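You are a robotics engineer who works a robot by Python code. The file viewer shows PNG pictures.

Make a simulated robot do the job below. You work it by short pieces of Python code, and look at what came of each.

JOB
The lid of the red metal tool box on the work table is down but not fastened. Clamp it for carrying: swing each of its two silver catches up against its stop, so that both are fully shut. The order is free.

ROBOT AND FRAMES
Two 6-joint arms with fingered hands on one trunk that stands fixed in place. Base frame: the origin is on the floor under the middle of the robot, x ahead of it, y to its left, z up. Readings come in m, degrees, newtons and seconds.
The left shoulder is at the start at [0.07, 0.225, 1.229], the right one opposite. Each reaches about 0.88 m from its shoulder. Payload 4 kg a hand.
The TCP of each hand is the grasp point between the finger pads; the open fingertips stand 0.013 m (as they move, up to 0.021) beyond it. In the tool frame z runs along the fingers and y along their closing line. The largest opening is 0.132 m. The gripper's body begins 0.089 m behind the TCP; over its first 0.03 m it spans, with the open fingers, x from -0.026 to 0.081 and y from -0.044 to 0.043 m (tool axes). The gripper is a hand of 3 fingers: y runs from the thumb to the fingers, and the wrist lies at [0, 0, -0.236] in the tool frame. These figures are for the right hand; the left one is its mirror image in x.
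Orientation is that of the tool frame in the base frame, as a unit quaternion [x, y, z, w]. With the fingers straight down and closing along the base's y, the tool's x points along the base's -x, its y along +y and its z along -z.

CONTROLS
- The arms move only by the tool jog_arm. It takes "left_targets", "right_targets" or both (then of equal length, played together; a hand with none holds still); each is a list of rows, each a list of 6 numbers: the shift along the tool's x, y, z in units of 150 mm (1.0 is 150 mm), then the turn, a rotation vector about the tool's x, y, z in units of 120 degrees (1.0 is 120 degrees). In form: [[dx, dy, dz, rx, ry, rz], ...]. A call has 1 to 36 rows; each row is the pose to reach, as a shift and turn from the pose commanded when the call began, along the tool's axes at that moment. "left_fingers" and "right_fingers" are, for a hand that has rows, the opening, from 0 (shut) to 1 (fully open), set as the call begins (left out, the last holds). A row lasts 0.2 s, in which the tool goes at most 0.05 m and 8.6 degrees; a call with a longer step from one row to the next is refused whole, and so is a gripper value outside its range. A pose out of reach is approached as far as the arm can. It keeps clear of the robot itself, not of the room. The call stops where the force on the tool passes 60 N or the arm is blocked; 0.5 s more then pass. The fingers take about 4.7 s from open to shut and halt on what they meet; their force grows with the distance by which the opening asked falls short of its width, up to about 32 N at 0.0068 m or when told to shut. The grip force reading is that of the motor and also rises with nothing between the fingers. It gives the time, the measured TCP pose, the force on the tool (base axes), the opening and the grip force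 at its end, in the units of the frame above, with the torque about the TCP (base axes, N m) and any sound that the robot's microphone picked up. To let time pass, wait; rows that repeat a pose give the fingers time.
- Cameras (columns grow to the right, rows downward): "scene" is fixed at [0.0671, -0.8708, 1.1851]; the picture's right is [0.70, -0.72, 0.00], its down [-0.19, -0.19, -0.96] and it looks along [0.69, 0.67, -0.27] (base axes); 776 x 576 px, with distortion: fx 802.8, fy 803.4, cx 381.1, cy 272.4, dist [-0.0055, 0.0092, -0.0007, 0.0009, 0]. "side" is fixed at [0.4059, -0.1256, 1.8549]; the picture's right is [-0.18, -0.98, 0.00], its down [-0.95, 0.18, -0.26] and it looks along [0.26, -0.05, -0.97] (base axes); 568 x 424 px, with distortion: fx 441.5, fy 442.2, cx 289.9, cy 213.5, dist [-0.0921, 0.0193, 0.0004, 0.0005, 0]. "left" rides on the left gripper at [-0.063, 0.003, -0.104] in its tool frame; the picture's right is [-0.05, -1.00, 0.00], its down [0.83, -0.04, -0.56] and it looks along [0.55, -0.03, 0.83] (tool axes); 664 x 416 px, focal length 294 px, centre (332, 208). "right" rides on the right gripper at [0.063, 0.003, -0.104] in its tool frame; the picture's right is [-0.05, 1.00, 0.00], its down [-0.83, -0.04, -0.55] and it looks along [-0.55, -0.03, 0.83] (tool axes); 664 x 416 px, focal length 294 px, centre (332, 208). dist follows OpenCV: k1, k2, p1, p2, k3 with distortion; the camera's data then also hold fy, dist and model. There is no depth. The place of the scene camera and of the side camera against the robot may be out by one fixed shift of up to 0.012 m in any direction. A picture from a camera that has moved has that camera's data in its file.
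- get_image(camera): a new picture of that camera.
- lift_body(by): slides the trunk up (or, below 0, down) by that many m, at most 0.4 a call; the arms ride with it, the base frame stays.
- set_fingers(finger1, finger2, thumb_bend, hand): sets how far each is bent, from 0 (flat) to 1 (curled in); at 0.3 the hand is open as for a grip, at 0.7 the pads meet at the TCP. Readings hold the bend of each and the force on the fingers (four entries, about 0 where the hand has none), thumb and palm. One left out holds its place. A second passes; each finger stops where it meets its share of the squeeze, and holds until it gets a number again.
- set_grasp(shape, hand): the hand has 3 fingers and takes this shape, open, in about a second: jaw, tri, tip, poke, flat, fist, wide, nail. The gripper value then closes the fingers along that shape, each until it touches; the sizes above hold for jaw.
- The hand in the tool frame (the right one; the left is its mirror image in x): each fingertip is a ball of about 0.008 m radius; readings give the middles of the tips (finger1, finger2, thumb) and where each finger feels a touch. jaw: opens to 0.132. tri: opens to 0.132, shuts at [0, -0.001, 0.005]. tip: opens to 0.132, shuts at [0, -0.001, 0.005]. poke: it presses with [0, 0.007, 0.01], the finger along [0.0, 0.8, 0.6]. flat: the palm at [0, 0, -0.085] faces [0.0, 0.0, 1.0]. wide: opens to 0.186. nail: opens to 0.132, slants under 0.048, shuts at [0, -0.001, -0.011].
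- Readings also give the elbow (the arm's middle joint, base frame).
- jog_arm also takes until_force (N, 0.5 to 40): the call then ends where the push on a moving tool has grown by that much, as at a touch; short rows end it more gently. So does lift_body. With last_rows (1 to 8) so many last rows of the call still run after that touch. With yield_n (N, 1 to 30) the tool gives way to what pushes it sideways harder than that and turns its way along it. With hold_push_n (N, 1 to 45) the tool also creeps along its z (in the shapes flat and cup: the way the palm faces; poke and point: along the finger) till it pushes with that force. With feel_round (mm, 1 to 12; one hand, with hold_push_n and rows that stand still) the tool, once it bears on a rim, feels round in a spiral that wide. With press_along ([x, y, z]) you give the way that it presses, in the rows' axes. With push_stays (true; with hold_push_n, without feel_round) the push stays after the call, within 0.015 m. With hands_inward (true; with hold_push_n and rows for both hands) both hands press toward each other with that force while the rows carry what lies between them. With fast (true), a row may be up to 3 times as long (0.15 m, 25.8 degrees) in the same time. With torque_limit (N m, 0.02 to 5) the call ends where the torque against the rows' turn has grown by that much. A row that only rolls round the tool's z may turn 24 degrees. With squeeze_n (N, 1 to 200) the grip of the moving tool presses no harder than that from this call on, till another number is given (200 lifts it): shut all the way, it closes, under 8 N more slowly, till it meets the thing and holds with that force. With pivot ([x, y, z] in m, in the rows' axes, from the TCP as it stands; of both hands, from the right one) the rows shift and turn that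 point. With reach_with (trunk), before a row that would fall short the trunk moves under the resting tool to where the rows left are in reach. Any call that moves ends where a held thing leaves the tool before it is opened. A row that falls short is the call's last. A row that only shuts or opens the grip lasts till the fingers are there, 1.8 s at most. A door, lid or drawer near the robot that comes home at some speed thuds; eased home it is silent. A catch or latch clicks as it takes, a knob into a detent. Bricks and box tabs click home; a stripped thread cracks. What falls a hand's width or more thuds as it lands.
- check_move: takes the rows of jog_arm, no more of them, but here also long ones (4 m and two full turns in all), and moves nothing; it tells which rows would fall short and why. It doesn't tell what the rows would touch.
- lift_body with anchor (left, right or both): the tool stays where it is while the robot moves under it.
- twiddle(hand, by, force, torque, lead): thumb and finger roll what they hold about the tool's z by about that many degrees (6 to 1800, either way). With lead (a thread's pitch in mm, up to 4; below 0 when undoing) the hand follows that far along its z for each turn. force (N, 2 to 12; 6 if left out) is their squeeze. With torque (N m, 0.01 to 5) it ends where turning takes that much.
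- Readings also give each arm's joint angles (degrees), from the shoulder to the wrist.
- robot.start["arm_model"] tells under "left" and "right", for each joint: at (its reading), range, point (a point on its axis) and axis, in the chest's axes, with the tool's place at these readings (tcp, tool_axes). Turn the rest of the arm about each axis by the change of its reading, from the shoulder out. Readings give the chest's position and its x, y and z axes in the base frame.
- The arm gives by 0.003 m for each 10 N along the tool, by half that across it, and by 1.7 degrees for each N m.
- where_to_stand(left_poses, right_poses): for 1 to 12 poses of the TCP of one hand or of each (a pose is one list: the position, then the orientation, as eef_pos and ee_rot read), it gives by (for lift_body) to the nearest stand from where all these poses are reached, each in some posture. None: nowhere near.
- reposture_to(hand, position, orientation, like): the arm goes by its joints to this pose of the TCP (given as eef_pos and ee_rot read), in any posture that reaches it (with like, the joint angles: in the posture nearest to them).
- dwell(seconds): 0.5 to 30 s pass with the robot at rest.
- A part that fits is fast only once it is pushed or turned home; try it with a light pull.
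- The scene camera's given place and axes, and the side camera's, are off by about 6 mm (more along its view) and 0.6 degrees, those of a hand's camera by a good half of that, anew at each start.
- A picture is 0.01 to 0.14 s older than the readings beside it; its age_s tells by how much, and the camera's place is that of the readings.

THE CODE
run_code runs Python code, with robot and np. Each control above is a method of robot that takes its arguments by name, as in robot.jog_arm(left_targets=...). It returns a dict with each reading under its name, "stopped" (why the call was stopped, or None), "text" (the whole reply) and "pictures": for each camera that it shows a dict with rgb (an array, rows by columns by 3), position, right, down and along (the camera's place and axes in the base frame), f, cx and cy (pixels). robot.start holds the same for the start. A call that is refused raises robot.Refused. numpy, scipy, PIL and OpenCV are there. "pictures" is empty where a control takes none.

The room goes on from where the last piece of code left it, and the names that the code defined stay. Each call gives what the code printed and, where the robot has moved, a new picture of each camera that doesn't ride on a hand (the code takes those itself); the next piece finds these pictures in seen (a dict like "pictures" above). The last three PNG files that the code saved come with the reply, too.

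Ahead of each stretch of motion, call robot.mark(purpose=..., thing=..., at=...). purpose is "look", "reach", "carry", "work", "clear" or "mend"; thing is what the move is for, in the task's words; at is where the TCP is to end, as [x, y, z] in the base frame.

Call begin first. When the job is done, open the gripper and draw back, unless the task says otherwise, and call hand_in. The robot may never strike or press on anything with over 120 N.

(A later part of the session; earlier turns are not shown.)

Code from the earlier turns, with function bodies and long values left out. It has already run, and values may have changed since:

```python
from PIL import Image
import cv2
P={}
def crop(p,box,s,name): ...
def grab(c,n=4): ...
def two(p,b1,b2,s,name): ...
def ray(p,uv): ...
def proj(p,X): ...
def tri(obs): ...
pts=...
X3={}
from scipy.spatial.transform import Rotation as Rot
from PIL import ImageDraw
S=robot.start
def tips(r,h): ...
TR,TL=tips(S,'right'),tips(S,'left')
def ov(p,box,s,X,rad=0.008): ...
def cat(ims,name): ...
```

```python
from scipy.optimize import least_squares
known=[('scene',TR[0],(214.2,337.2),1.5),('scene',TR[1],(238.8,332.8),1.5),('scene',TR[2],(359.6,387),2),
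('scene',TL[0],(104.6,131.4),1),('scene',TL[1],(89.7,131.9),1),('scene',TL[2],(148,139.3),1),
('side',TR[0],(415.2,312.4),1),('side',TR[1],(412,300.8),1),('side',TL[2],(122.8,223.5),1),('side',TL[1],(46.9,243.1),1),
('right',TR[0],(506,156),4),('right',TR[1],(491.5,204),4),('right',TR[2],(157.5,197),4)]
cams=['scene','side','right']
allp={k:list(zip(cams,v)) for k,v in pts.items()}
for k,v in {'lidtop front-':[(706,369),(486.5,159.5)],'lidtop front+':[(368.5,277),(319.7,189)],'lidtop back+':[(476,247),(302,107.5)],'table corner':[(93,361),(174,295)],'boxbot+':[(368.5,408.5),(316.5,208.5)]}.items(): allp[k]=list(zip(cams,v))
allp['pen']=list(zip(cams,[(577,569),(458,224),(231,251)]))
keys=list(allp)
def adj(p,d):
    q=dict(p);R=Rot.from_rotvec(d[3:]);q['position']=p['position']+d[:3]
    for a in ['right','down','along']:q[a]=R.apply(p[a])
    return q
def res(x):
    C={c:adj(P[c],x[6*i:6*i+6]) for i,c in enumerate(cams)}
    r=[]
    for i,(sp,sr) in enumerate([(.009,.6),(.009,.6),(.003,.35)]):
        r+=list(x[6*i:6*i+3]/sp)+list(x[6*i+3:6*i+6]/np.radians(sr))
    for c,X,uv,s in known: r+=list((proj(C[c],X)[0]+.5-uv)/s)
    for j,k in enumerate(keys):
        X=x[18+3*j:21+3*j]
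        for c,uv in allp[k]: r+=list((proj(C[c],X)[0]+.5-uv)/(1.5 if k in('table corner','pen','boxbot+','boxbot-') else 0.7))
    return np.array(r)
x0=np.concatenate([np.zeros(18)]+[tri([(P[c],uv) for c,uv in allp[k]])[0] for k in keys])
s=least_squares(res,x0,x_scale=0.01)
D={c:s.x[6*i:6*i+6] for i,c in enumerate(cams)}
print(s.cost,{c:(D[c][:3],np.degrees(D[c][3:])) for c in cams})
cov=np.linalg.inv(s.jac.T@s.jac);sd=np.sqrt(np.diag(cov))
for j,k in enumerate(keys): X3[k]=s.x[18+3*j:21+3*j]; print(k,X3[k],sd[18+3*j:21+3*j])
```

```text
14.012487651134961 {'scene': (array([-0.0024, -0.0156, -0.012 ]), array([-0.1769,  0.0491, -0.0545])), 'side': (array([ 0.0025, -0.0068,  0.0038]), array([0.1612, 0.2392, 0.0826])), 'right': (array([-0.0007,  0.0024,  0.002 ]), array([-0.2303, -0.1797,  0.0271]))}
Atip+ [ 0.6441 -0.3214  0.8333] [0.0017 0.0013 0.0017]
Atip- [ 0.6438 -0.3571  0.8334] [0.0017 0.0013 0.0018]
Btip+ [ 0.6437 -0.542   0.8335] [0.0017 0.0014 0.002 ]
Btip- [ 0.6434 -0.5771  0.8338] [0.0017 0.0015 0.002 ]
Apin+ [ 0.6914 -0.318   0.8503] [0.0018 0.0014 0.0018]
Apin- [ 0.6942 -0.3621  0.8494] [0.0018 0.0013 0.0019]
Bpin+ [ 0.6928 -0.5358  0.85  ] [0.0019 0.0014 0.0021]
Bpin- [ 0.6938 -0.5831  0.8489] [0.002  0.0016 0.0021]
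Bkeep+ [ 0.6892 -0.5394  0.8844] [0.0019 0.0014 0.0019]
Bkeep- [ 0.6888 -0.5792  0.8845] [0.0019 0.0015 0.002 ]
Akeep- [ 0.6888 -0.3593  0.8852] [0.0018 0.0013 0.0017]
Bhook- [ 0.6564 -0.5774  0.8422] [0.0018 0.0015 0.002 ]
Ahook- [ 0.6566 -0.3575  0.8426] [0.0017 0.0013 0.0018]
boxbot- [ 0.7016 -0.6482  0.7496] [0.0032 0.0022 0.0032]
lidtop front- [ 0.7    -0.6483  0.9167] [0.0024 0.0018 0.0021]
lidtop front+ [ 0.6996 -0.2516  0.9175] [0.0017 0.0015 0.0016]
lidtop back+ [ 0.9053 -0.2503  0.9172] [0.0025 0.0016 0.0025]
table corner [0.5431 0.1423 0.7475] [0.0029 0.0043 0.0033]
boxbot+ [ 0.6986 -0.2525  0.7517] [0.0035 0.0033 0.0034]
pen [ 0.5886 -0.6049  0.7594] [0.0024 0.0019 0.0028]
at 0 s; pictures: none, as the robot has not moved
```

```python
from scipy.spatial.transform import Slerp
HX,HZ=0.6935,0.8497; YA,YB=-0.3393,-0.5595
TH=np.array([0,-0.0753,0.0042])
def orient(pitch,yaw=0,up=1):
    p=np.radians(pitch); z=np.array([np.cos(p),0,-np.sin(p)]); y=up*np.array([np.sin(p),0,np.cos(p)])
    return Rot.from_euler('z',yaw,degrees=True)*Rot.from_matrix(np.stack([np.cross(y,z),y,z],1))
def rows(p0,R0,poses):
    return [list(R0.inv().apply(p-p0)/0.15)+list(np.degrees((R0.inv()*R).as_rotvec())/120) for p,R in poses]
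def arc(y,th,u=0.042,n=0.017):
    t=np.radians(th); return np.array([HX-u*np.sin(t)-n*np.cos(t),y,HZ+u*np.cos(t)-n*np.sin(t)])
p0=np.array(S['right_eef_pos']);R0=Rot.from_quat(S['right_ee_rot'])
# own IK for a look at the joints
M=S['arm_model']['right'];cp=np.array(S['chest position']);cA=np.array(S['chest axes']).T
def fk(q):
    R=Rot.identity();t=np.zeros(3);J=[]
    for i in range(7):
        a=np.array(M['axis'][i]);pt=np.array(M['point'][i]);J.append(cp+cA@(R.apply(pt)+t))
        Ri=Rot.from_rotvec(a*np.radians(q[i]-M['at'][i]));ti=pt-Ri.apply(pt)
        t=R.apply(ti)+t;R=R*Ri
    return cp+cA@(R.apply(M['tcp'])+t),Rot.from_matrix(cA@R.as_matrix()@np.array(M['tool_axes']).T),np.array(J)
print(fk(S['right_joint angles'])[0],fk(S['right_joint angles'])[1].as_quat())
def ik(p,R,q0):
    f=lambda q:np.r_[fk(q)[0]-p,0.3*(fk(q)[1].inv()*R).as_rotvec(),q[2]*1e-3]
    return least_squares(f,q0).x
for pitch in [10,20]:
    RW=orient(pitch)
    pe=np.array([0.615,YB,0.815])-RW.apply(TH)
    sl=Slerp([0,1],Rot.concatenate([R0,RW]))
    poses=[(p0+(pe-p0)*t,sl(t)) for t in np.linspace(0,1,16)[1:]]
    poses+=[(arc(YB,t)-RW.apply(TH),RW) for t in (115,60,0)]+[(np.array([0.62,YA,0.815])-RW.apply(TH),RW)]+[(arc(YA,t)-RW.apply(TH),RW) for t in (115,60,0)]
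    print(pitch,robot.check_move(right_targets=rows(p0,R0,poses))['text'])
    q=np.array(S['right_joint angles'])
    for p,R in poses:
        q=ik(p,R,q);print(np.round(q),p,p+R.apply(TH),p+R.apply([0.081,0,-0.104]),fk(q)[2][3])
```

```text
[ 0.3898 -0.4608  0.9699] [-0.0005  0.9994 -0.0045 -0.0355]
10 right hand would fall short: row 3, 4, 5, 6, 7, 8, 9, 10, 11, 12, 13, 14, 15, 16, 17, 18, 19, 20, 21, 22 (row 3: joint 1 at its end (1 is at the shoulder); short by 0.015 m and 7.0 degrees; another posture of the arm reaches the last pose; with reach_with the robot looks for a place from which the rows are in reach)
right fingertips at the last pose, as now bent (base frame): [[0.699, -0.329, 1.045], [0.699, -0.353, 1.045], [0.674, -0.341, 0.898]]
[159.  70.  -0. 105. 108.  64. 108.] [ 0.4233 -0.4658  0.9564] [ 0.4169 -0.5404  0.9474] [ 0.3435 -0.4658  1.0614] [ 0.138  -0.5289  1.322 ]
[163.  77.  -0. 102. 106.  64. 110.] [ 0.4377 -0.4725  0.9517] [ 0.4255 -0.5454  0.9368] [ 0.3501 -0.472   1.0502] [ 0.1201 -0.5404  1.2884]
[171.  90.   0. 100.  98.  70. 112.] [ 0.452  -0.4792  0.9469] [ 0.4348 -0.5496  0.926 ] [ 0.3572 -0.4771  1.0385] [ 0.1    -0.5482  1.2258]
[169.  90.   0.  97. 102.  63. 112.] [ 0.4663 -0.4859  0.9422] [ 0.4448 -0.5529  0.915 ] [ 0.3651 -0.4811  1.0265] [ 0.0997 -0.5482  1.2245]
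[166.  90.   0.  94. 107.  56. 111.] [ 0.4806 -0.4926  0.9374] [ 0.4557 -0.5554  0.9039] [ 0.3738 -0.4841  1.0142] [ 0.0995 -0.5482  1.2232]
[163.  90.   0.  91. 113.  49. 110.] [ 0.495  -0.4993  0.9327] [ 0.4674 -0.5572  0.893 ] [ 0.3835 -0.486   1.0018] [ 0.0991 -0.5482  1.2217]
[160.  90.   0.  89. 120.  41. 107.] [ 0.5093 -0.506   0.9279] [ 0.4801 -0.5583  0.8822] [ 0.3943 -0.4871  0.9895] [ 0.0985 -0.5482  1.22  ]
[156.  90.  -0.  88. 130.  33. 102.] [ 0.5236 -0.5126  0.9232] [ 0.4937 -0.559   0.8718] [ 0.4061 -0.4874  0.9773] [ 0.0978 -0.5482  1.2182]
[152.  90.  -0.  88. 143.  25.  94.] [ 0.538  -0.5193  0.9184] [ 0.5083 -0.5593  0.8617] [ 0.4192 -0.487   0.9655] [ 0.0969 -0.5482  1.2164]
[158.  99.  -0.  87. 135.  24. 100.] [ 0.5523 -0.526   0.9137] [ 0.5239 -0.5593  0.8522] [ 0.4334 -0.4861  0.9541] [ 0.0797 -0.5444  1.173 ]
[164. 108.   0.  85. 128.  23. 103.] [ 0.5666 -0.5327  0.9089] [ 0.5404 -0.5591  0.8433] [ 0.4488 -0.4847  0.9433] [ 0.0725 -0.5332  1.1285]
[168. 114.   0.  82. 127.  21. 103.] [ 0.581  -0.5394  0.9041] [ 0.5579 -0.5589  0.8351] [ 0.4653 -0.4832  0.9332] [ 0.0725 -0.5196  1.0941]
[172. 120.  -0.  80. 129.  18. 100.] [ 0.5953 -0.5461  0.8994] [ 0.5762 -0.5589  0.8276] [ 0.483  -0.4815  0.9239] [ 0.077  -0.5038  1.0643]
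[176. 126.  -0.  76. 135.  15.  93.] [ 0.6096 -0.5528  0.8946] [ 0.5952 -0.559   0.8209] [ 0.5018 -0.4799  0.9154] [ 0.0856 -0.4861  1.0382]
[179. 132.   0.  73. 147.  13.  80.] [ 0.6239 -0.5595  0.8899] [ 0.615  -0.5595  0.815 ] [ 0.5215 -0.4785  0.9079] [ 0.0981 -0.467   1.0159]
[192. 138.  -0.  62. 126.  18.  92.] [ 0.6716 -0.5595  0.8914] [ 0.6626 -0.5595  0.8165] [ 0.5691 -0.4785  0.9095] [ 0.1509 -0.4418  1.0027]
[186. 132.  -0.  73. 117.  14. 109.] [ 0.6576 -0.5595  0.9309] [ 0.6486 -0.5595  0.856 ] [ 0.5551 -0.4785  0.9489] [ 0.1236 -0.4671  1.0209]
[193. 132.   0.  72.  98.  17. 127.] [ 0.6854 -0.5595  0.9666] [ 0.6765 -0.5595  0.8917] [ 0.583  -0.4785  0.9846] [ 0.1489 -0.4642  1.0256]
[176. 157.  -0. 100.   8.  15. 195.] [ 0.6289 -0.3393  0.8899] [ 0.62   -0.3393  0.815 ] [ 0.5265 -0.2583  0.9079] [ 0.0775 -0.3493  0.9309]
[184. 161.   0.  92.  17.  16. 183.] [ 0.6716 -0.3393  0.8914] [ 0.6626 -0.3393  0.8165] [ 0.5691 -0.2583  0.9095] [ 0.12   -0.3332  0.9287]
[182. 157.  -0. 101.  12.  22. 191.] [ 0.6576 -0.3393  0.9309] [ 0.6486 -0.3393  0.856 ] [ 0.5551 -0.2583  0.9489] [ 0.1084 -0.3515  0.9341]
[188. 157.   0. 100.  15.  28. 188.] [ 0.6854 -0.3393  0.9666] [ 0.6765 -0.3393  0.8917] [ 0.583  -0.2583  0.9846] [ 0.1414 -0.3493  0.9393]
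20 right hand would fall short: row 5, 6, 7, 8, 12, 13, 14, 15, 16, 17, 18, 19, 20, 21, 22 (row 5: joint 1 at its end (1 is at the shoulder); short by 0.015 m and 8.0 degrees; another posture of the arm reaches the last pose; with reach_with the robot looks for a place from which the rows are in reach)
right fingertips at the last pose, as now bent (base frame): [[0.724, -0.329, 1.038], [0.724, -0.353, 1.038], [0.674, -0.341, 0.898]]
[157.  68.  -0. 104. 110.  63. 108.] [ 0.4242 -0.4658  0.9563] [ 0.4174 -0.5404  0.9479] [ 0.3454 -0.4646  1.0619] [ 0.1446 -0.5247  1.3304]
[159.  72.  -0. 102. 110.  61. 110.] [ 0.4394 -0.4725  0.9513] [ 0.4264 -0.5455  0.9379] [ 0.3537 -0.4697  1.0515] [ 0.1344 -0.5326  1.3115]
[160.  76.   0.  99. 110.  59. 111.] [ 0.4546 -0.4792  0.9464] [ 0.4359 -0.5498  0.9275] [ 0.3627 -0.474   1.0408] [ 0.1251 -0.5389  1.2921]
[161.  80.  -0.  97. 110.  56. 113.] [ 0.4697 -0.4859  0.9415] [ 0.4461 -0.5532  0.917 ] [ 0.3723 -0.4773  1.0298] [ 0.1167 -0.5435  1.2725]
[162.  84.  -0.  95. 110.  53. 114.] [ 0.4849 -0.4926  0.9365] [ 0.4571 -0.5558  0.9064] [ 0.3827 -0.4797  1.0187] [ 0.1095 -0.5464  1.2534]
[162.  87.  -0.  93. 111.  48. 116.] [ 0.5001 -0.4993  0.9316] [ 0.4688 -0.5578  0.8958] [ 0.3939 -0.4814  1.0076] [ 0.1049 -0.5476  1.2393]
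[158.  85.   0.  91. 118.  40. 114.] [ 0.5153 -0.506   0.9267] [ 0.4814 -0.5591  0.8853] [ 0.4061 -0.4824  0.9966] [ 0.1082 -0.5471  1.2436]
[151.  82.   0.  90. 132.  30. 108.] [ 0.5305 -0.5126  0.9217] [ 0.4949 -0.5598  0.8749] [ 0.4192 -0.4828  0.9857] [ 0.1195 -0.5447  1.2572]
[144.  77.   0.  88. 156.  22.  93.] [ 0.5457 -0.5193  0.9168] [ 0.5093 -0.5602  0.8649] [ 0.4333 -0.4827  0.9752] [ 0.1365 -0.5404  1.2694]
[136.  73.   0.  86. 195.  18.  64.] [ 0.5609 -0.526   0.9119] [ 0.5246 -0.5602  0.8552] [ 0.4485 -0.4822  0.965 ] [ 0.1578 -0.534   1.2777]
[128.  68.  -0.  84. 234.  21.  34.] [ 0.5761 -0.5327  0.9069] [ 0.541 -0.56   0.846] [ 0.4647 -0.4815  0.9553] [ 0.1822 -0.5254  1.2809]
[121.  64.   0.  82. 260.  28.  20.] [ 0.5912 -0.5394  0.902 ] [ 0.5582 -0.5597  0.8373] [ 0.4819 -0.4806  0.9462] [ 0.2081 -0.5148  1.2786]
[114.  59.   0.  80. 276.  36.  15.] [ 0.6064 -0.5461  0.8971] [ 0.5763 -0.5595  0.8292] [ 0.5    -0.4797  0.9377] [ 0.234  -0.5022  1.2712]
[108.  54.  -0.  77. 289.  43.  14.] [ 0.6216 -0.5528  0.8921] [ 0.5953 -0.5594  0.8218] [ 0.5191 -0.479   0.9299] [ 0.2586 -0.4877  1.2593]
[102.  50.   0.  74. 301.  49.  16.] [ 0.6368 -0.5595  0.8872] [ 0.615  -0.5595  0.815 ] [ 0.5391 -0.4785  0.9228] [ 0.2807 -0.4716  1.2437]
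[ 96.  43.   0.  63. 303.  46.  25.] [ 0.6844 -0.5595  0.8887] [ 0.6626 -0.5595  0.8165] [ 0.5867 -0.4785  0.9243] [ 0.3097 -0.4439  1.2246]
[107.  49.   0.  73. 298.  43.  19.] [ 0.6704 -0.5595  0.9282] [ 0.6486 -0.5595  0.856 ] [ 0.5727 -0.4785  0.9637] [ 0.2828 -0.4677  1.2656]
[111.  47.   0.  70. 296.  38.  24.] [ 0.6983 -0.5595  0.9639] [ 0.6765 -0.5595  0.8917] [ 0.6006 -0.4785  0.9995] [ 0.2866 -0.4614  1.2815]
[106.  23.   0. 102. 339.  65.  -5.] [ 0.6418 -0.3393  0.8872] [ 0.62   -0.3393  0.815 ] [ 0.5441 -0.2583  0.9228] [ 0.3639 -0.3527  1.2817]
[104.  20.  -0.  93. 341.  59.  -1.] [ 0.6844 -0.3393  0.8887] [ 0.6626 -0.3393  0.8165] [ 0.5867 -0.2583  0.9243] [ 0.3721 -0.3347  1.2753]
[112.  23.  -0. 101. 340.  58.  -5.] [ 0.6704 -0.3393  0.9282] [ 0.6486 -0.3393  0.856 ] [ 0.5727 -0.2583  0.9637] [ 0.3567 -0.352   1.3141]
[117.  22.   0.  99. 341.  52.  -4.] [ 0.6983 -0.3393  0.9639] [ 0.6765 -0.3393  0.8917] [ 0.6006 -0.2583  0.9995] [ 0.3507 -0.3473  1.3377]
at 0 s; pictures: scene, side
```

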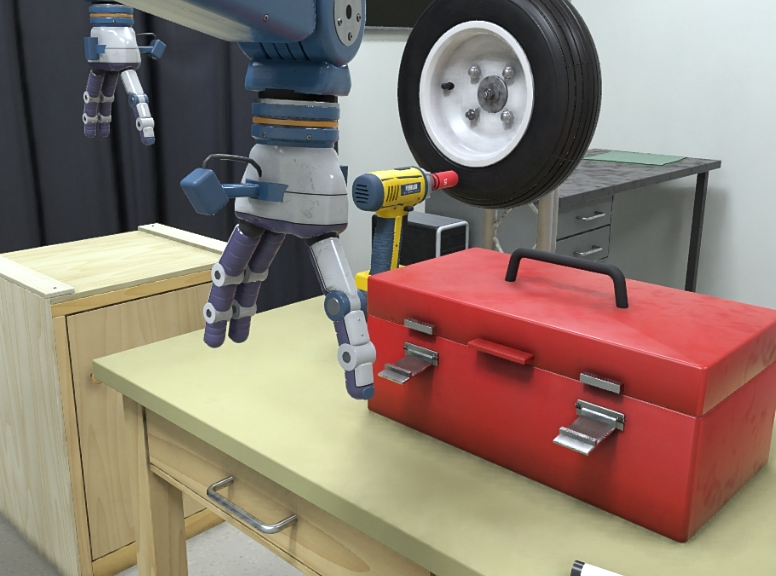

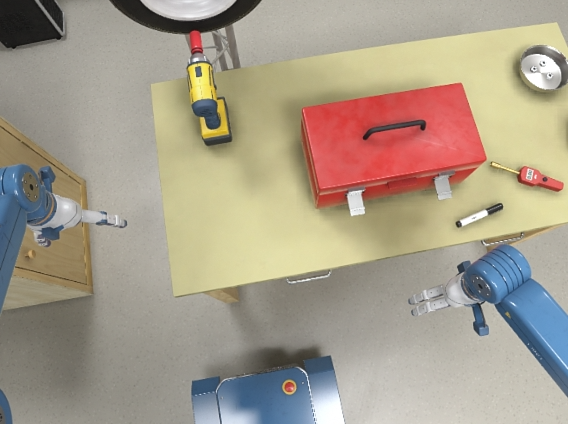

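```python
Rl=Rot.from_euler('y',0.0195)
fk0=fk
def fk(q):
    p,R,J=fk0(q);return Rl.apply(p),Rl*R,Rl.apply(J)
print(fk(S['right_joint angles'])[0])
def ori(pitch,side,roll):
    # tool z pitched below level, leaned sideways, rolled (90 = thumb down)
    return orient(pitch)*Rot.from_euler('y',side,degrees=True)*Rot.from_euler('z',roll-90,degrees=True)
print(np.degrees((ori(95,0,0).inv()*R0).as_rotvec()), ori(15,-10,90).as_matrix())
def approach(N,side_end,bulge,pitch=15):
    RW=ori(pitch,side_end,90); pe=np.array([0.632,YB+0.003,0.810])-RW.apply(TH)
    E=(ori(95,0,0).inv()*R0).as_rotvec(); out=[]
    pm=(p0+pe)/2+np.array([0,0,-0.025])
    for t in np.linspace(0,1,N+1)[1:]:
        s=0.5*t+0.5*(3*t*t-2*t**3)
        R=ori(95+(pitch-95)*s,side_end*s+bulge*np.sin(np.pi*s),90*s)*Rot.from_rotvec(E*(1-s))
        out.append(((1-s)**2*p0+2*s*(1-s)*pm+s*s*pe,R))
    return out
for se,b in [(0,0),(-8,0),(-8,-6)]:
    poses=approach(20,se,b);RW=poses[-1][1];RA=ori(15,0,90)
    poses+=[(arc(YB,t)-RW.apply(TH),RW) for t in (115,60,0)]+[(np.array([0.62,YA,0.815])-RA.apply(TH),RA)]+[(arc(YA,t)-RA.apply(TH),RA) for t in (115,60,0)]
    print(se,b,robot.check_move(right_targets=rows(p0,R0,poses))['text'])
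    q=np.array(S['right_joint angles'])
    for p,R in poses:
        q=ik(p,R,q);print(np.round(q),p+R.apply(TH))
```

```text
[ 0.4087 -0.4608  0.9621]
[ 0.4629  0.0438 -0.0945] [[ 0.1677  0.2588  0.9513]
 [ 0.9848 -0.     -0.1736]
 [-0.0449  0.9659 -0.2549]]
0 0 right hand would fall short: row 6, 7, 8, 9, 10, 11, 12, 13, 15, 16, 17, 18, 19, 20, 21, 22, 23, 24, 25, 26, 27 (row 6: joint 1 at its end (1 is at the shoulder); short by 0.006 m and 3.0 degrees; another posture of the arm reaches the last pose; with reach_with the robot looks for a place from which the rows are in reach)
right fingertips at the last pose, as now bent (base frame): [[0.711, -0.329, 1.042], [0.711, -0.353, 1.042], [0.674, -0.341, 0.898]]
[175.  90.  -0. 112.  88.  87. 114.] [ 0.4124 -0.5371  0.9541]
[174.  90.  -0. 111.  87.  84. 117.] [ 0.4168 -0.5403  0.9496]
[173.  90.  -0. 110.  86.  81. 120.] [ 0.4221 -0.5437  0.9439]
[172.  90.   0. 110.  84.  76. 124.] [ 0.4281 -0.5471  0.9371]
[171.  90.   0. 109.  83.  72. 129.] [ 0.4351 -0.5504  0.9292]
[169.  90.  -0. 108.  81.  66. 133.] [ 0.443  -0.5535  0.9201]
[167.  90.  -0. 107.  79.  60. 139.] [ 0.4521 -0.5561  0.91  ]
[165.  90.  -0. 106.  77.  53. 145.] [ 0.4623 -0.5583  0.8992]
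[162.  90.  -0. 105.  74.  46. 151.] [ 0.4739 -0.56    0.8878]
[159.  90.   0. 104.  71.  37. 158.] [ 0.4869 -0.5611  0.8763]
[156.  90.   0. 102.  66.  29. 167.] [ 0.501  -0.5617  0.865 ]
[153.  90.  -0. 101.  59.  21. 179.] [ 0.5163 -0.5619  0.8542]
[150.  90.  -0. 100.  45.  13. 197.] [ 0.5324 -0.5616  0.8443]
[161. 105.   0.  97.  56.  19. 177.] [ 0.5489 -0.5611  0.8356]
[166. 112.  -0.  93.  59.  17. 171.] [ 0.5654 -0.5604  0.8282]
[169. 118.   0.  89.  65.  15. 164.] [ 0.5814 -0.5595  0.8222]
[173. 122.   0.  86.  75.  13. 154.] [ 0.5966 -0.5587  0.8175]
[176. 125.  -0.  82.  88.  12. 140.] [ 0.6103 -0.5578  0.814 ]
[178. 128.  -0.  78. 104.  12. 124.] [ 0.6222 -0.5571  0.8116]
[180. 130.   0.  75. 117.  12. 111.] [ 0.632  -0.5565  0.81  ]
[189. 134.  -0.  69. 106.  17. 117.] [ 0.6626 -0.5595  0.8165]
[183. 126.   0.  79.  96.  13. 136.] [ 0.6486 -0.5595  0.856 ]
[190. 128.  -0.  77.  83.  19. 148.] [ 0.6765 -0.5595  0.8917]
[174. 155.   0. 106.   9.  23. 197.] [ 0.62   -0.3393  0.815 ]
[183. 158.   0.  98.  15.  24. 187.] [ 0.6626 -0.3393  0.8165]
[181. 154.  -0. 106.  13.  30. 194.] [ 0.6486 -0.3393  0.856 ]
[188. 155.   0. 105.  15.  36. 191.] [ 0.6765 -0.3393  0.8917]
-8 0 right hand would fall short: row 7, 8, 9, 10, 11, 12, 13, 14, 15, 16, 17, 18, 19, 20, 21, 22, 23, 24, 25, 26, 27 (row 7: joint 1 at its end (1 is at the shoulder); short by 0.015 m and 7.0 degrees; another posture of the arm reaches the last pose; with reach_with the robot looks for a place from which the rows are in reach)
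right fingertips at the last pose, as now bent (base frame): [[0.711, -0.329, 1.042], [0.711, -0.353, 1.042], [0.674, -0.341, 0.898]]
[175.  90.  -0. 112.  88.  87. 114.] [ 0.4124 -0.5371  0.9544]
[174.  90.   0. 111.  87.  84. 117.] [ 0.4168 -0.5403  0.9503]
[173.  90.   0. 111.  85.  81. 121.] [ 0.422  -0.5437  0.945 ]
[172.  90.  -0. 111.  83.  77. 125.] [ 0.4279 -0.5471  0.9387]
[171.  90.  -0. 110.  81.  72. 130.] [ 0.4347 -0.5504  0.9311]
[169.  90.  -0. 110.  78.  67. 136.] [ 0.4423 -0.5534  0.9225]
[167.  90.  -0. 109.  75.  61. 143.] [ 0.4511 -0.5561  0.9127]
[165.  90.  -0. 109.  71.  55. 150.] [ 0.461  -0.5582  0.9021]
[162.  90.  -0. 108.  66.  48. 158.] [ 0.4722 -0.5599  0.8909]
[159.  90.  -0. 107.  61.  40. 168.] [ 0.4847 -0.5609  0.8793]
[156.  90.   0. 106.  53.  33. 180.] [ 0.4986 -0.5615  0.8679]
[153.  90.  -0. 105.  42.  26. 196.] [ 0.5137 -0.5617  0.8568]
[157.  98.   0. 103.  36.  26. 198.] [ 0.5298 -0.5614  0.8466]
[163. 108.  -0. 100.  35.  26. 194.] [ 0.5464 -0.5609  0.8374]
[166. 115.  -0.  97.  32.  23. 195.] [ 0.5632 -0.5602  0.8296]
[169. 120.   0.  94.  30.  20. 196.] [ 0.5796 -0.5594  0.8231]
[172. 124.  -0.  90.  29.  16. 197.] [ 0.5952 -0.5586  0.8181]
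[175. 127.  -0.  87.  29.  13. 197.] [ 0.6094 -0.5578  0.8143]
[177. 130.  -0.  84.  31.   9. 196.] [ 0.6218 -0.5571  0.8117]
[179. 132.  -0.  81.  35.   7. 192.] [ 0.632  -0.5565  0.81  ]
[187. 136.   0.  75.  55.  10. 167.] [ 0.6626 -0.5595  0.8165]
[181. 129.  -0.  84.  34.  12. 196.] [ 0.6486 -0.5595  0.856 ]
[189. 130.  -0.  83.  41.  18. 187.] [ 0.6765 -0.5595  0.8917]
[174. 155.  -0. 106.   9.  23. 197.] [ 0.62   -0.3393  0.815 ]
[183. 158.  -0.  98.  15.  24. 187.] [ 0.6626 -0.3393  0.8165]
[181. 154.  -0. 106.  13.  30. 194.] [ 0.6486 -0.3393  0.856 ]
[188. 155.   0. 105.  15.  36. 191.] [ 0.6765 -0.3393  0.8917]
-8 -6 right hand would fall short: row 12, 13, 14, 15, 16, 17, 18, 19, 20, 21, 22, 23, 24, 25, 26, 27 (row 12: joint 1, 6 at its end (1 is at the shoulder); short by 0.009 m and 6.0 degrees; another posture of the arm reaches the last pose; with reach_with the robot looks for a place from which the rows are in reach)
right fingertips at the last pose, as now bent (base frame): [[0.711, -0.329, 1.042], [0.711, -0.353, 1.042], [0.674, -0.341, 0.898]]
[175.  90.   0. 112.  88.  88. 115.] [ 0.4124 -0.5372  0.9552]
[174.  90.  -0. 112.  85.  85. 118.] [ 0.4168 -0.5403  0.9518]
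[173.  90.   0. 113.  83.  82. 123.] [ 0.4218 -0.5437  0.9476]
[172.  90.   0. 113.  80.  78. 128.] [ 0.4275 -0.5471  0.9422]
[171.  90.   0. 113.  76.  74. 134.] [ 0.4338 -0.5504  0.9355]
[169.  90.  -0. 113.  72.  69. 141.] [ 0.4409 -0.5533  0.9275]
[167.  90.   0. 113.  67.  64. 149.] [ 0.449  -0.5559  0.9182]
[164.  90.  -0. 113.  62.  58. 158.] [ 0.4584 -0.558   0.9076]
[161.  90.  -0. 112.  56.  52. 168.] [ 0.4692 -0.5596  0.8961]
[158.  90.  -0. 111.  49.  46. 179.] [ 0.4815 -0.5607  0.8839]
[156.  90.  -0. 110.  41.  39. 192.] [ 0.4955 -0.5613  0.8716]
[156.  94.  -0. 108.  33.  36. 200.] [ 0.5109 -0.5615  0.8597]
[162. 105.  -0. 106.  30.  36. 197.] [ 0.5274 -0.5613  0.8486]
[165. 112.  -0. 102.  26.  32. 198.] [ 0.5445 -0.5609  0.8387]
[167. 117.  -0.  99.  23.  28. 200.] [ 0.5619 -0.5602  0.8303]
[170. 121.  -0.  95.  22.  23. 202.] [ 0.5788 -0.5595  0.8235]
[172. 125.  -0.  91.  21.  19. 203.] [ 0.5948 -0.5586  0.8183]
[175. 128.   0.  88.  22.  14. 203.] [ 0.6092 -0.5578  0.8144]
[177. 130.   0.  84.  26.  10. 199.] [ 0.6218 -0.5571  0.8117]
[179. 132.   0.  81.  35.   7. 192.] [ 0.632  -0.5565  0.81  ]
[187. 136.   0.  75.  55.  10. 167.] [ 0.6626 -0.5595  0.8165]
[181. 129.   0.  84.  34.  12. 196.] [ 0.6486 -0.5595  0.856 ]
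[189. 130.   0.  83.  41.  18. 187.] [ 0.6765 -0.5595  0.8917]
[174. 155.  -0. 106.   9.  23. 197.] [ 0.62   -0.3393  0.815 ]
[183. 158.   0.  98.  15.  24. 187.] [ 0.6626 -0.3393  0.8165]
[181. 154.   0. 106.  13.  30. 194.] [ 0.6486 -0.3393  0.856 ]
[188. 155.   0. 105.  15.  36. 191.] [ 0.6765 -0.3393  0.8917]
at 0 s; pictures: scene, side
```

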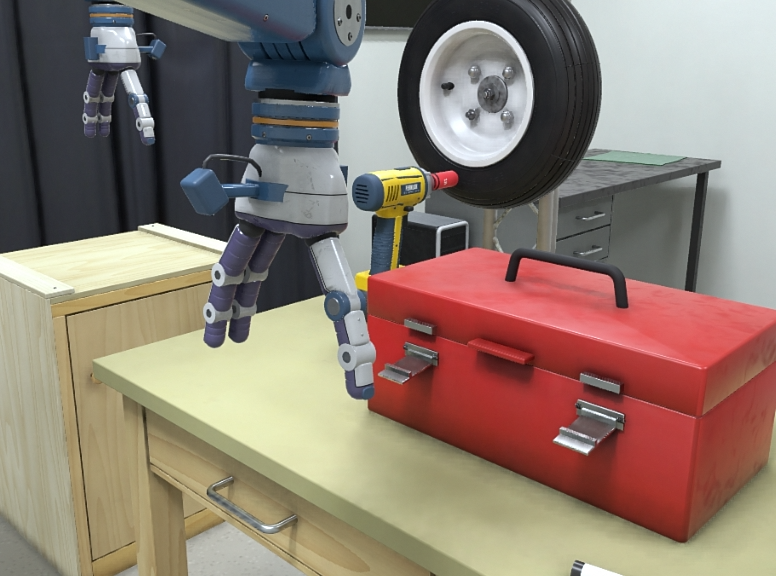

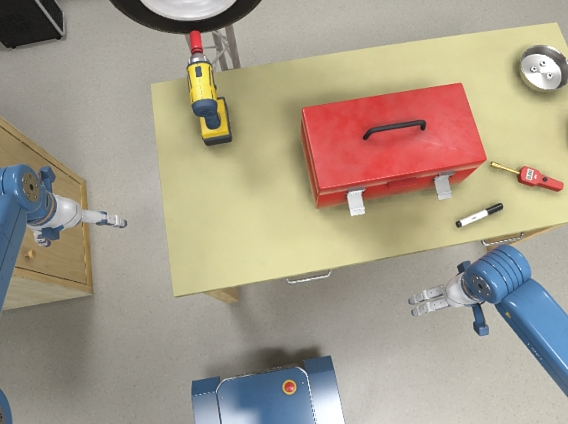

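```python
qs=ik(p0,R0,np.array([165,75,0,111,98,78,111.]));print(qs)
def plan(y,side,N=24,wq=0.12):
    RW=ori(15,side,90); pe=np.array([0.630,y,0.810])-RW.apply(TH)
    qe=ik(pe,RW,np.array([102,40,0,80,-45,55,10.]))
    ts=np.linspace(0,1,N+1)
    def Q(c,ts=ts):
        c=c.reshape(2,6); c=np.insert(c,2,0,axis=1)
        return [qs+(qe-qs)*t+c[0]*np.sin(np.pi*t)+c[1]*np.sin(2*np.pi*t) for t in ts]
    def f(c):
        q=Q(c,np.linspace(0,1,11));F=[fk(x) for x in q];r=[]
        for i in range(len(q)-1):
            r+=list((F[i+1][0]-F[i][0])*1.5)+list(0.25*(F[i][1].inv()*F[i+1][1]).as_rotvec())+list(wq*np.radians(q[i+1]-q[i]))
        return np.array(r)
    c=least_squares(f,np.zeros(12),x_scale=10,max_nfev=20).x
    q=Q(c);return q,[fk(x)[:2] for x in q]
for y,side in [(YB,-10),(YA,0)]:
    q,poses=plan(y,side,N=20,wq=0.2)
    for i in range(1,len(q)):
        p,R=poses[i];print(np.round(q[i]),p,p+R.apply(TH),round(np.degrees((poses[i-1][1].inv()*R).magnitude()),1))
    print(robot.check_move(right_targets=rows(p0,R0,poses[1:]))['text'])
```

```text
[171.3496  83.748    0.     111.7246  93.6306  83.4599 111.6869]
[169.  81.   0. 114.  88.  81. 105.] [ 0.4127 -0.4742  0.9575] [ 0.426  -0.5482  0.9621] 12.1
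[166.  77.   0. 116.  82.  78.  99.] [ 0.4178 -0.487   0.9554] [ 0.4449 -0.5564  0.9676] 12.4
[163.  74.   0. 118.  76.  76.  93.] [ 0.4241 -0.498   0.9541] [ 0.4642 -0.5592  0.9725] 12.7
[159.  72.   0. 120.  70.  74.  87.] [ 0.4314 -0.5075  0.9529] [ 0.4831 -0.5575  0.9757] 12.9
[156.  69.   0. 121.  64.  72.  81.] [ 0.4398 -0.516   0.9513] [ 0.501  -0.5523  0.9763] 12.9
[152.  66.   0. 122.  57.  71.  76.] [ 0.4491 -0.5237  0.9492] [ 0.5172 -0.5449  0.9738] 13.0
[148.  64.   0. 122.  50.  70.  70.] [ 0.4597 -0.5309  0.9464] [ 0.5317 -0.5363  0.9682] 12.9
[144.  62.   0. 122.  43.  69.  65.] [ 0.4715 -0.5375  0.943 ] [ 0.5444 -0.5277  0.9597] 12.9
[140.  60.   0. 121.  36.  68.  59.] [ 0.4846 -0.5436  0.939 ] [ 0.5555 -0.5196  0.9487] 12.7
[136.  58.   0. 119.  29.  67.  54.] [ 0.4989 -0.549   0.9344] [ 0.5651 -0.5128  0.9357] 12.6
[132.  56.   0. 117.  21.  67.  49.] [ 0.5143 -0.5535  0.9296] [ 0.5736 -0.5076  0.9214] 12.5
[128.  55.   0. 115.  14.  67.  44.] [ 0.5303 -0.557   0.9246] [ 0.581  -0.5044  0.9062] 12.4
[124.  54.   0. 112.   7.  66.  38.] [ 0.5467 -0.5596  0.9195] [ 0.5877 -0.5033  0.8908] 12.3
[120.  53.   0. 108.  -0.  66.  33.] [ 0.5631 -0.5613  0.9146] [ 0.5939 -0.5045  0.8756] 12.2
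[116.  52.   0. 105.  -7.  65.  28.] [ 0.5792 -0.5621  0.9098] [ 0.5998 -0.5083  0.8612] 12.2
[113.  51.   0. 101. -14.  64.  23.] [ 0.5948 -0.5623  0.9052] [ 0.6056 -0.5145  0.848 ] 12.2
[110.  50.   0.  96. -21.  63.  17.] [ 0.6095 -0.5621  0.9007] [ 0.6115 -0.5231  0.8361] 12.3
[107.  49.   0.  92. -27.  61.  12.] [ 0.6231 -0.5614  0.8959] [ 0.6176 -0.5339  0.8258] 12.4
[104.  48.   0.  87. -33.  60.   6.] [ 0.6352 -0.5603  0.8904] [ 0.6238 -0.5463  0.8172] 12.5
[102.  47.   0.  82. -39.  58.   1.] [ 0.6455 -0.5588  0.8838] [ 0.63   -0.5595  0.81  ] 12.7
right hand would fall short: row 15, 16, 17, 18, 19, 20 (row 15: joint 4 at its end (1 is at the shoulder); short by 0.01 m and 178.0 degrees; another posture of the arm reaches the last pose; with reach_with the robot looks for a place from which the rows are in reach)
right fingertips at the last pose, as now bent (base frame): [[0.668, -0.549, 0.959], [0.664, -0.573, 0.96], [0.629, -0.561, 0.815]]
[169.  80.   0. 115.  88.  80. 106.] [ 0.4132 -0.4676  0.9593] [ 0.4278 -0.5414  0.9642] 13.1
[166.  76.   0. 119.  82.  77. 100.] [ 0.4185 -0.4728  0.9587] [ 0.4479 -0.541   0.9712] 13.4
[163.  72.   0. 122.  76.  74.  95.] [ 0.4243 -0.4753  0.9585] [ 0.4676 -0.5341  0.9773] 13.6
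[160.  69.   0. 125.  70.  72.  89.] [ 0.4306 -0.4759  0.9582] [ 0.4858 -0.5219  0.9813] 13.8
[156.  65.   0. 127.  64.  70.  84.] [ 0.4373 -0.4753  0.9577] [ 0.5016 -0.5059  0.9825] 13.8
[153.  61.   0. 129.  58.  68.  79.] [ 0.4448 -0.4739  0.9567] [ 0.515  -0.4876  0.9808] 13.8
[149.  57.   0. 131.  51.  67.  74.] [ 0.4536 -0.4718  0.9552] [ 0.526  -0.4684  0.976 ] 13.7
[146.  54.   0. 131.  44.  67.  69.] [ 0.4641 -0.4691  0.9532] [ 0.5352 -0.4493  0.9685] 13.6
[142.  50.   0. 132.  37.  67.  64.] [ 0.4765 -0.4654  0.9507] [ 0.543  -0.4308  0.9587] 13.5
[138.  47.   0. 131.  31.  67.  59.] [ 0.4908 -0.4602  0.9474] [ 0.5499 -0.4135  0.9468] 13.3
[134.  43.   0. 130.  24.  68.  54.] [ 0.5067 -0.4534  0.9434] [ 0.5563 -0.3975  0.9334] 13.1
[130.  40.   0. 128.  18.  69.  49.] [ 0.5238 -0.4448  0.9386] [ 0.5624 -0.3831  0.9188] 12.9
[126.  38.   0. 126.  12.  70.  43.] [ 0.5414 -0.4345  0.933 ] [ 0.5684 -0.3707  0.9033] 12.6
[122.  35.   0. 124.   6.  71.  37.] [ 0.5589 -0.4229  0.9269] [ 0.5747 -0.3605  0.8876] 12.4
[119.  33.   0. 121.   0.  72.  31.] [ 0.5761 -0.4103  0.9203] [ 0.5815 -0.3526  0.872 ] 12.3
[115.  31.   0. 118.  -5.  72.  24.] [ 0.5924 -0.3972  0.9134] [ 0.5891 -0.3472  0.857 ] 12.1
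[112.  29.   0. 114.  -9.  73.  17.] [ 0.6077 -0.3837  0.9064] [ 0.5978 -0.344   0.843 ] 12.0
[109.  27.   0. 111. -14.  74.  10.] [ 0.6219 -0.3698  0.8992] [ 0.6076 -0.3424  0.8305] 12.0
[106.  26.   0. 107. -18.  74.   2.] [ 0.6346 -0.3552  0.8918] [ 0.6185 -0.3412  0.8195] 11.9
[103.  24.   0. 103. -22.  75.  -6.] [ 0.6454 -0.3393  0.8838] [ 0.63   -0.3393  0.81  ] 11.9
right hand would fall short: row 14, 15, 16, 17, 18, 19, 20 (row 14: joint 6 at its end (1 is at the shoulder); short by 0.004 m and 85.0 degrees; another posture of the arm reaches the last pose; with reach_with the robot looks for a place from which the rows are in reach)
right fingertips at the last pose, as now bent (base frame): [[0.666, -0.329, 0.96], [0.666, -0.353, 0.96], [0.629, -0.341, 0.815]]
at 0 s; pictures: scene, side
```

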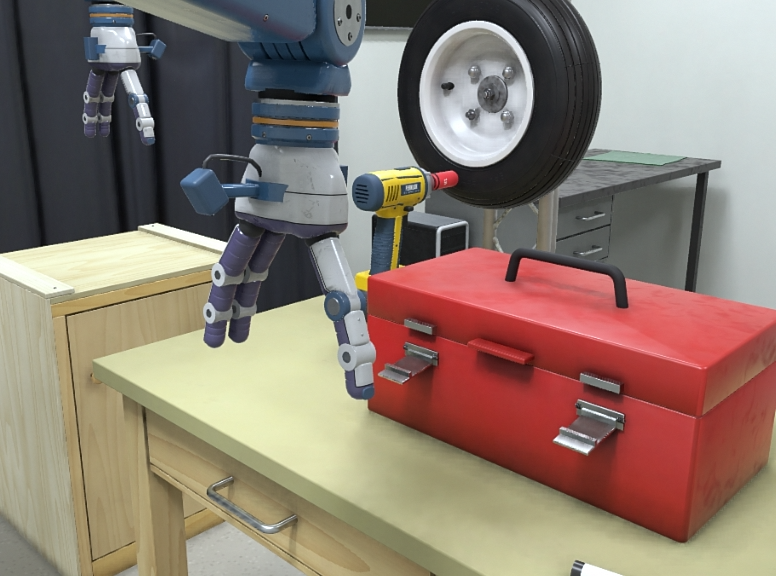

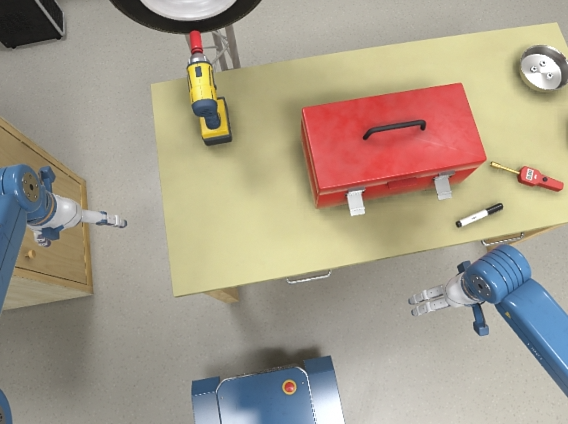

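```python
for side,roll in [(0,55),(0,60),(5,55)]:
    RW=ori(15,side,roll)
    q=np.array([102,50,0,80,135,-55,155.])
    print(side,roll)
    for X in [np.array([0.62,YB,0.812])]+[arc(YB,t) for t in (115,60,0)]+[np.array([0.62,YA,0.812])]+[arc(YA,t) for t in (115,60,0)]:
        q=ik(X-RW.apply(TH),RW,q);print(np.round(q),X)
RW=ori(15,0,55)
pe=np.array([0.62,YB,0.812])-RW.apply(TH)
qe=ik(pe,RW,np.array([102,50,0,80,135,-55,155.]))
qq=[qs+(qe-qs)*t for t in np.linspace(0,1,21)];poses=[fk(x)[:2] for x in qq]
for i in range(1,21):
    p,R=poses[i];print(np.round(qq[i]),p,p+R.apply(TH),p+R.apply([0.081,0,-0.104]),round(np.degrees((poses[i-1][1].inv()*R).magnitude()),1))
print(robot.check_move(right_targets=rows(p0,R0,poses[1:]))['text'])
```

```text
0 55
[101.  49.   0.  84. 129. -61. 150.] [ 0.62   -0.5595  0.812 ]
[ 98.  43.   0.  76. 132. -58. 156.] [ 0.6626 -0.5595  0.8165]
[109.  50.  -0.  85. 127. -54. 149.] [ 0.6486 -0.5595  0.856 ]
[115.  49.  -0.  84. 127. -48. 151.] [ 0.6765 -0.5595  0.8917]
[101.  15.  -0. 106. 166. -81. 141.] [ 0.62   -0.3393  0.812 ]
[101.  13.   0.  99. 167. -73. 143.] [ 0.6626 -0.3393  0.8165]
[109.  16.   0. 108. 166. -74. 140.] [ 0.6486 -0.3393  0.856 ]
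[115.  16.   0. 107. 167. -68. 140.] [ 0.6765 -0.3393  0.8917]
0 60
[101.  49.  -0.  83. 128. -61. 156.] [ 0.62   -0.5595  0.812 ]
[ 99.  43.  -0.  76. 131. -58. 162.] [ 0.6626 -0.5595  0.8165]
[110.  51.   0.  85. 126. -53. 155.] [ 0.6486 -0.5595  0.856 ]
[115.  50.  -0.  84. 126. -47. 157.] [ 0.6765 -0.5595  0.8917]
[102.  17.  -0. 106. 165. -80. 145.] [ 0.62   -0.3393  0.812 ]
[102.  15.  -0.  99. 166. -73. 148.] [ 0.6626 -0.3393  0.8165]
[110.  17.  -0. 108. 165. -74. 145.] [ 0.6486 -0.3393  0.856 ]
[115.  17.   0. 107. 166. -67. 145.] [ 0.6765 -0.3393  0.8917]
5 55
[100.  51.  -0.  81. 120. -61. 156.] [ 0.62   -0.5595  0.812 ]
[ 97.  45.  -0.  73. 123. -59. 162.] [ 0.6626 -0.5595  0.8165]
[109.  52.   0.  82. 117. -54. 156.] [ 0.6486 -0.5595  0.856 ]
[114.  51.  -0.  81. 116. -48. 159.] [ 0.6765 -0.5595  0.8917]
[101.  20.   0. 106. 156. -79. 141.] [ 0.62   -0.3393  0.812 ]
[102.  17.   0.  99. 158. -73. 144.] [ 0.6626 -0.3393  0.8165]
[109.  21.  -0. 107. 157. -73. 140.] [ 0.6486 -0.3393  0.856 ]
[115.  20.   0. 106. 157. -66. 141.] [ 0.6765 -0.3393  0.8917]
[168.  82.   0. 110.  95.  76. 114.] [ 0.4218 -0.4562  0.9474] [ 0.4171 -0.5312  0.941 ] [ 0.3451 -0.4548  1.0546] 5.0
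[164.  80.   0. 109.  97.  69. 116.] [ 0.4351 -0.4545  0.9346] [ 0.4259 -0.5288  0.9254] [ 0.3533 -0.4514  1.038 ] 5.0
[161.  78.   0. 108.  99.  62. 117.] [ 0.4488 -0.454   0.9228] [ 0.4354 -0.5272  0.9108] [ 0.3622 -0.4485  1.022 ] 5.1
[157.  77.   0. 106. 101.  54. 119.] [ 0.4629 -0.4548  0.912 ] [ 0.4453 -0.5267  0.8971] [ 0.3716 -0.4461  1.0067] 5.1
[154.  75.   0. 105. 102.  47. 121.] [ 0.4772 -0.457   0.9021] [ 0.4559 -0.5271  0.8844] [ 0.3817 -0.4444  0.9921] 5.1
[150.  73.   0. 103. 104.  40. 123.] [ 0.4918 -0.4603  0.8933] [ 0.467  -0.5285  0.8727] [ 0.3923 -0.4434  0.9781] 5.1
[147.  71.   0. 102. 106.  33. 125.] [ 0.5063 -0.4647  0.8854] [ 0.4786 -0.5308  0.8619] [ 0.4033 -0.443   0.9647] 5.1
[143.  70.   0. 101. 108.  26. 127.] [ 0.5208 -0.4701  0.8785] [ 0.4906 -0.5339  0.8521] [ 0.4146 -0.4434  0.952 ] 5.0
[140.  68.   0.  99. 110.  18. 129.] [ 0.535  -0.4761  0.8727] [ 0.5028 -0.5377  0.8433] [ 0.4261 -0.4443  0.9399] 5.0
[136.  66.   0.  98. 111.  11. 131.] [ 0.5487 -0.4827  0.868 ] [ 0.5153 -0.542   0.8355] [ 0.4376 -0.4458  0.9286] 5.0
[133.  64.   0.  96. 113.   4. 133.] [ 0.562  -0.4894  0.8643] [ 0.5278 -0.5465  0.8287] [ 0.4491 -0.4476  0.918 ] 4.9
[129.  63.   0.  95. 115.  -3. 135.] [ 0.5746 -0.4961  0.8617] [ 0.5403 -0.5511  0.823 ] [ 0.4602 -0.4496  0.9081] 4.9
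[125.  61.   0.  94. 117. -11. 137.] [ 0.5863 -0.5025  0.8602] [ 0.5527 -0.5554  0.8183] [ 0.471  -0.4517  0.8989] 4.8
[122.  59.   0.  92. 118. -18. 139.] [ 0.597  -0.5081  0.8596] [ 0.5647 -0.5593  0.8146] [ 0.4811 -0.4535  0.8906] 4.8
[118.  57.   0.  91. 120. -25. 141.] [ 0.6066 -0.5129  0.86  ] [ 0.5762 -0.5625  0.812 ] [ 0.4905 -0.4549  0.8829] 4.8
[115.  56.   0.  89. 122. -32. 143.] [ 0.615  -0.5165  0.8612] [ 0.587  -0.5646  0.8103] [ 0.4989 -0.4558  0.876 ] 4.8
[111.  54.   0.  88. 124. -40. 145.] [ 0.6218 -0.5188  0.8632] [ 0.5971 -0.5656  0.8095] [ 0.5062 -0.4558  0.8698] 4.8
[108.  52.   0.  87. 125. -47. 147.] [ 0.627  -0.5196  0.8659] [ 0.606  -0.5652  0.8096] [ 0.5122 -0.455   0.8642] 4.8
[104.  50.   0.  85. 127. -54. 148.] [ 0.6305 -0.5188  0.8691] [ 0.6138 -0.5632  0.8104] [ 0.5166 -0.453   0.8592] 4.8
[101.  49.   0.  84. 129. -61. 150.] [ 0.6319 -0.5163  0.8727] [ 0.62   -0.5595  0.812 ] [ 0.5194 -0.45    0.8547] 4.9
right hand would fall short: row 11, 12, 13, 14, 15, 16, 17, 18, 19, 20 (row 11: joint 4 at its end (1 is at the shoulder); short by 0.008 m and 2.0 degrees; another posture of the arm reaches the last pose; with reach_with the robot looks for a place from which the rows are in reach)
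right fingertips at the last pose, as now bent (base frame): [[0.648, -0.466, 0.928], [0.651, -0.485, 0.942], [0.619, -0.561, 0.817]]
at 0 s; pictures: scene, side
```

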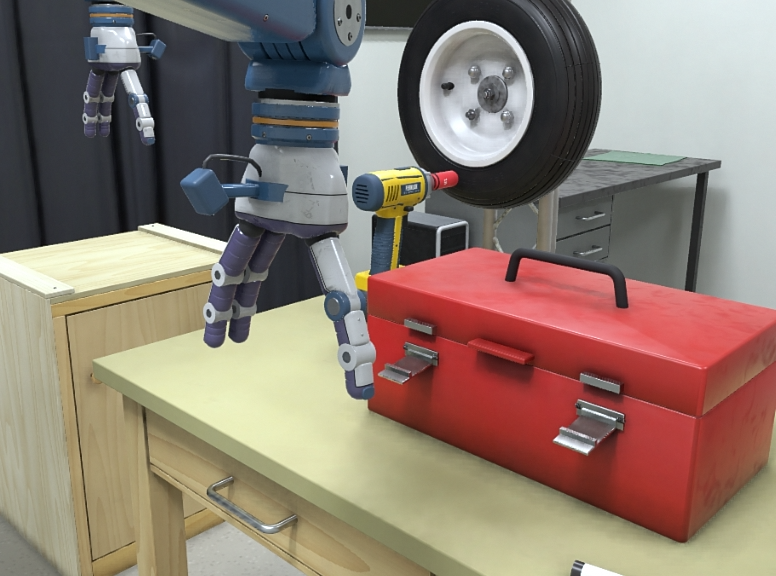

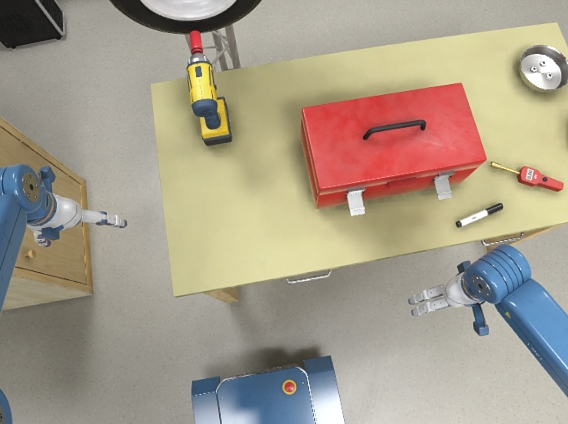

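```python
RB=ori(15,-5,65);RA=ori(15,6,68)
q=np.array([102,50,0,80,135,-55,155.])
for RW,y in [(RB,YB),(RA,YA)]:
    for X in [np.array([0.62,y,0.814])]+[arc(y,t) for t in (115,60,0)]+[arc(y,0)+[.012,0,0]]:
        q=ik(X-RW.apply(TH),RW,q);print(np.round(q),X,X+RW.apply(np.array([.0125,.074,.005])-TH))
pe=np.array([0.622,YB,0.814])-RB.apply(TH)
qe=ik(pe,RB,np.array([102,50,0,80,135,-55,155.]))
robot.mark(purpose='reach',thing='right silver catch of the tool box',at=pe.tolist())
r=robot.reposture_to(hand='right',position=pe.tolist(),orientation=RB.as_quat().tolist(),like=np.round(qe,1).tolist())
print(r['text']);print(pe,RB.as_quat(),tips(r,'right'))
H1=robot.get_image(camera='right')['pictures']['right']
cat([ov(H1,(0,0,664,416),2,[X3[k] for k in ['Btip+','Btip-','Bpin+','Bpin-','Bkeep+','Bkeep-','boxbot-']],0.001)],'c.png')
```

```text
[103.  48.  -0.  86. 136. -60. 156.] [ 0.62   -0.5595  0.814 ] [ 0.6607 -0.4854  0.9377]
[ 99.  42.  -0.  78. 139. -57. 162.] [ 0.6626 -0.5595  0.8165] [ 0.7033 -0.4854  0.9403]
[110.  49.   0.  87. 135. -53. 155.] [ 0.6486 -0.5595  0.856 ] [ 0.6893 -0.4854  0.9797]
[115.  48.  -0.  86. 136. -48. 155.] [ 0.6765 -0.5595  0.8917] [ 0.7172 -0.4854  1.0154]
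[114.  46.   0.  83. 136. -47. 157.] [ 0.6885 -0.5595  0.8917] [ 0.7292 -0.4854  1.0154]
[103.  25.   0. 106. 152. -76. 153.] [ 0.62   -0.3393  0.814 ] [ 0.6486 -0.2721  0.9448]
[103.  21.   0.  98. 154. -71. 157.] [ 0.6626 -0.3393  0.8165] [ 0.6912 -0.2721  0.9474]
[111.  25.   0. 107. 152. -70. 153.] [ 0.6486 -0.3393  0.856 ] [ 0.6772 -0.2721  0.9868]
[117.  25.   0. 106. 153. -63. 154.] [ 0.6765 -0.3393  0.8917] [ 0.7051 -0.2721  1.0225]
[116.  23.   0. 103. 153. -62. 155.] [ 0.6885 -0.3393  0.8917] [ 0.7171 -0.2721  1.0225]
time_s: 3.6
left_eef_pos: [0.6591, 0.2251, 1.0535]
left_ee_rot: [0.001, 1.0, 0.0, -0.003]
left_force: [0.1, -0.7, 0.0]
left_wrist_torque: [0.03, 0.01, -0.01]
left_opening: 0.132
left_finger_force: 0.0
left_shape: jaw
left_bend: [0.3, 0.3, 0.3]
left_finger forces: [0.0, 0.1, 0.0, 0.0, 0.1, 0.0]
left_fingertips: [[-0.0117, 0.074, 0.0053], [0.0116, 0.0742, 0.0042], [-0.0005, -0.0753, 0.004]]
left_joint angles: [130.1, 0.0, 0.0, 65.9, 0.0, -63.3, 90.0]
left_elbow: [0.3346, 0.2234, 1.4125]
right_eef_pos: [0.6383, -0.5287, 0.8805]
right_ee_rot: [0.45, 0.653, 0.301, 0.53]
right_force: [-0.3, 0.9, 0.2]
right_wrist_torque: [-0.03, 0.03, 0.05]
right_opening: 0.132
right_finger_force: 0.0
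right_shape: jaw
right_bend: [0.3, 0.3, 0.3]
right_finger forces: [0.0, 0.0, 0.0, 0.1, 0.1, 0.0]
right_fingertips: [[0.0125, 0.0743, 0.0055], [-0.0124, 0.0737, 0.0047], [-0.0007, -0.0753, 0.0042]]
right_joint angles: [102.6, 48.1, 0.0, 85.0, 135.5, -60.0, 156.8]
right_elbow: [0.2852, -0.4623, 1.2468]
trunk travel left (down, up): [-0.762, 0.078]
chest position: [0.0233, 0.0001, 1.2288]
chest axes: [[0.9998, -0.0002, -0.0191], [0.0002, 1.0, 0.0], [0.0191, -0.0001, 0.9998]]
[ 0.6383 -0.5274  0.8803] [0.4483 0.6542 0.2976 0.5315] [[ 0.6631 -0.4871  0.9384]
 [ 0.663  -0.5098  0.9486]
 [ 0.6221 -0.5609  0.8142]]
at 4 s; pictures: scene, side, c.png
```

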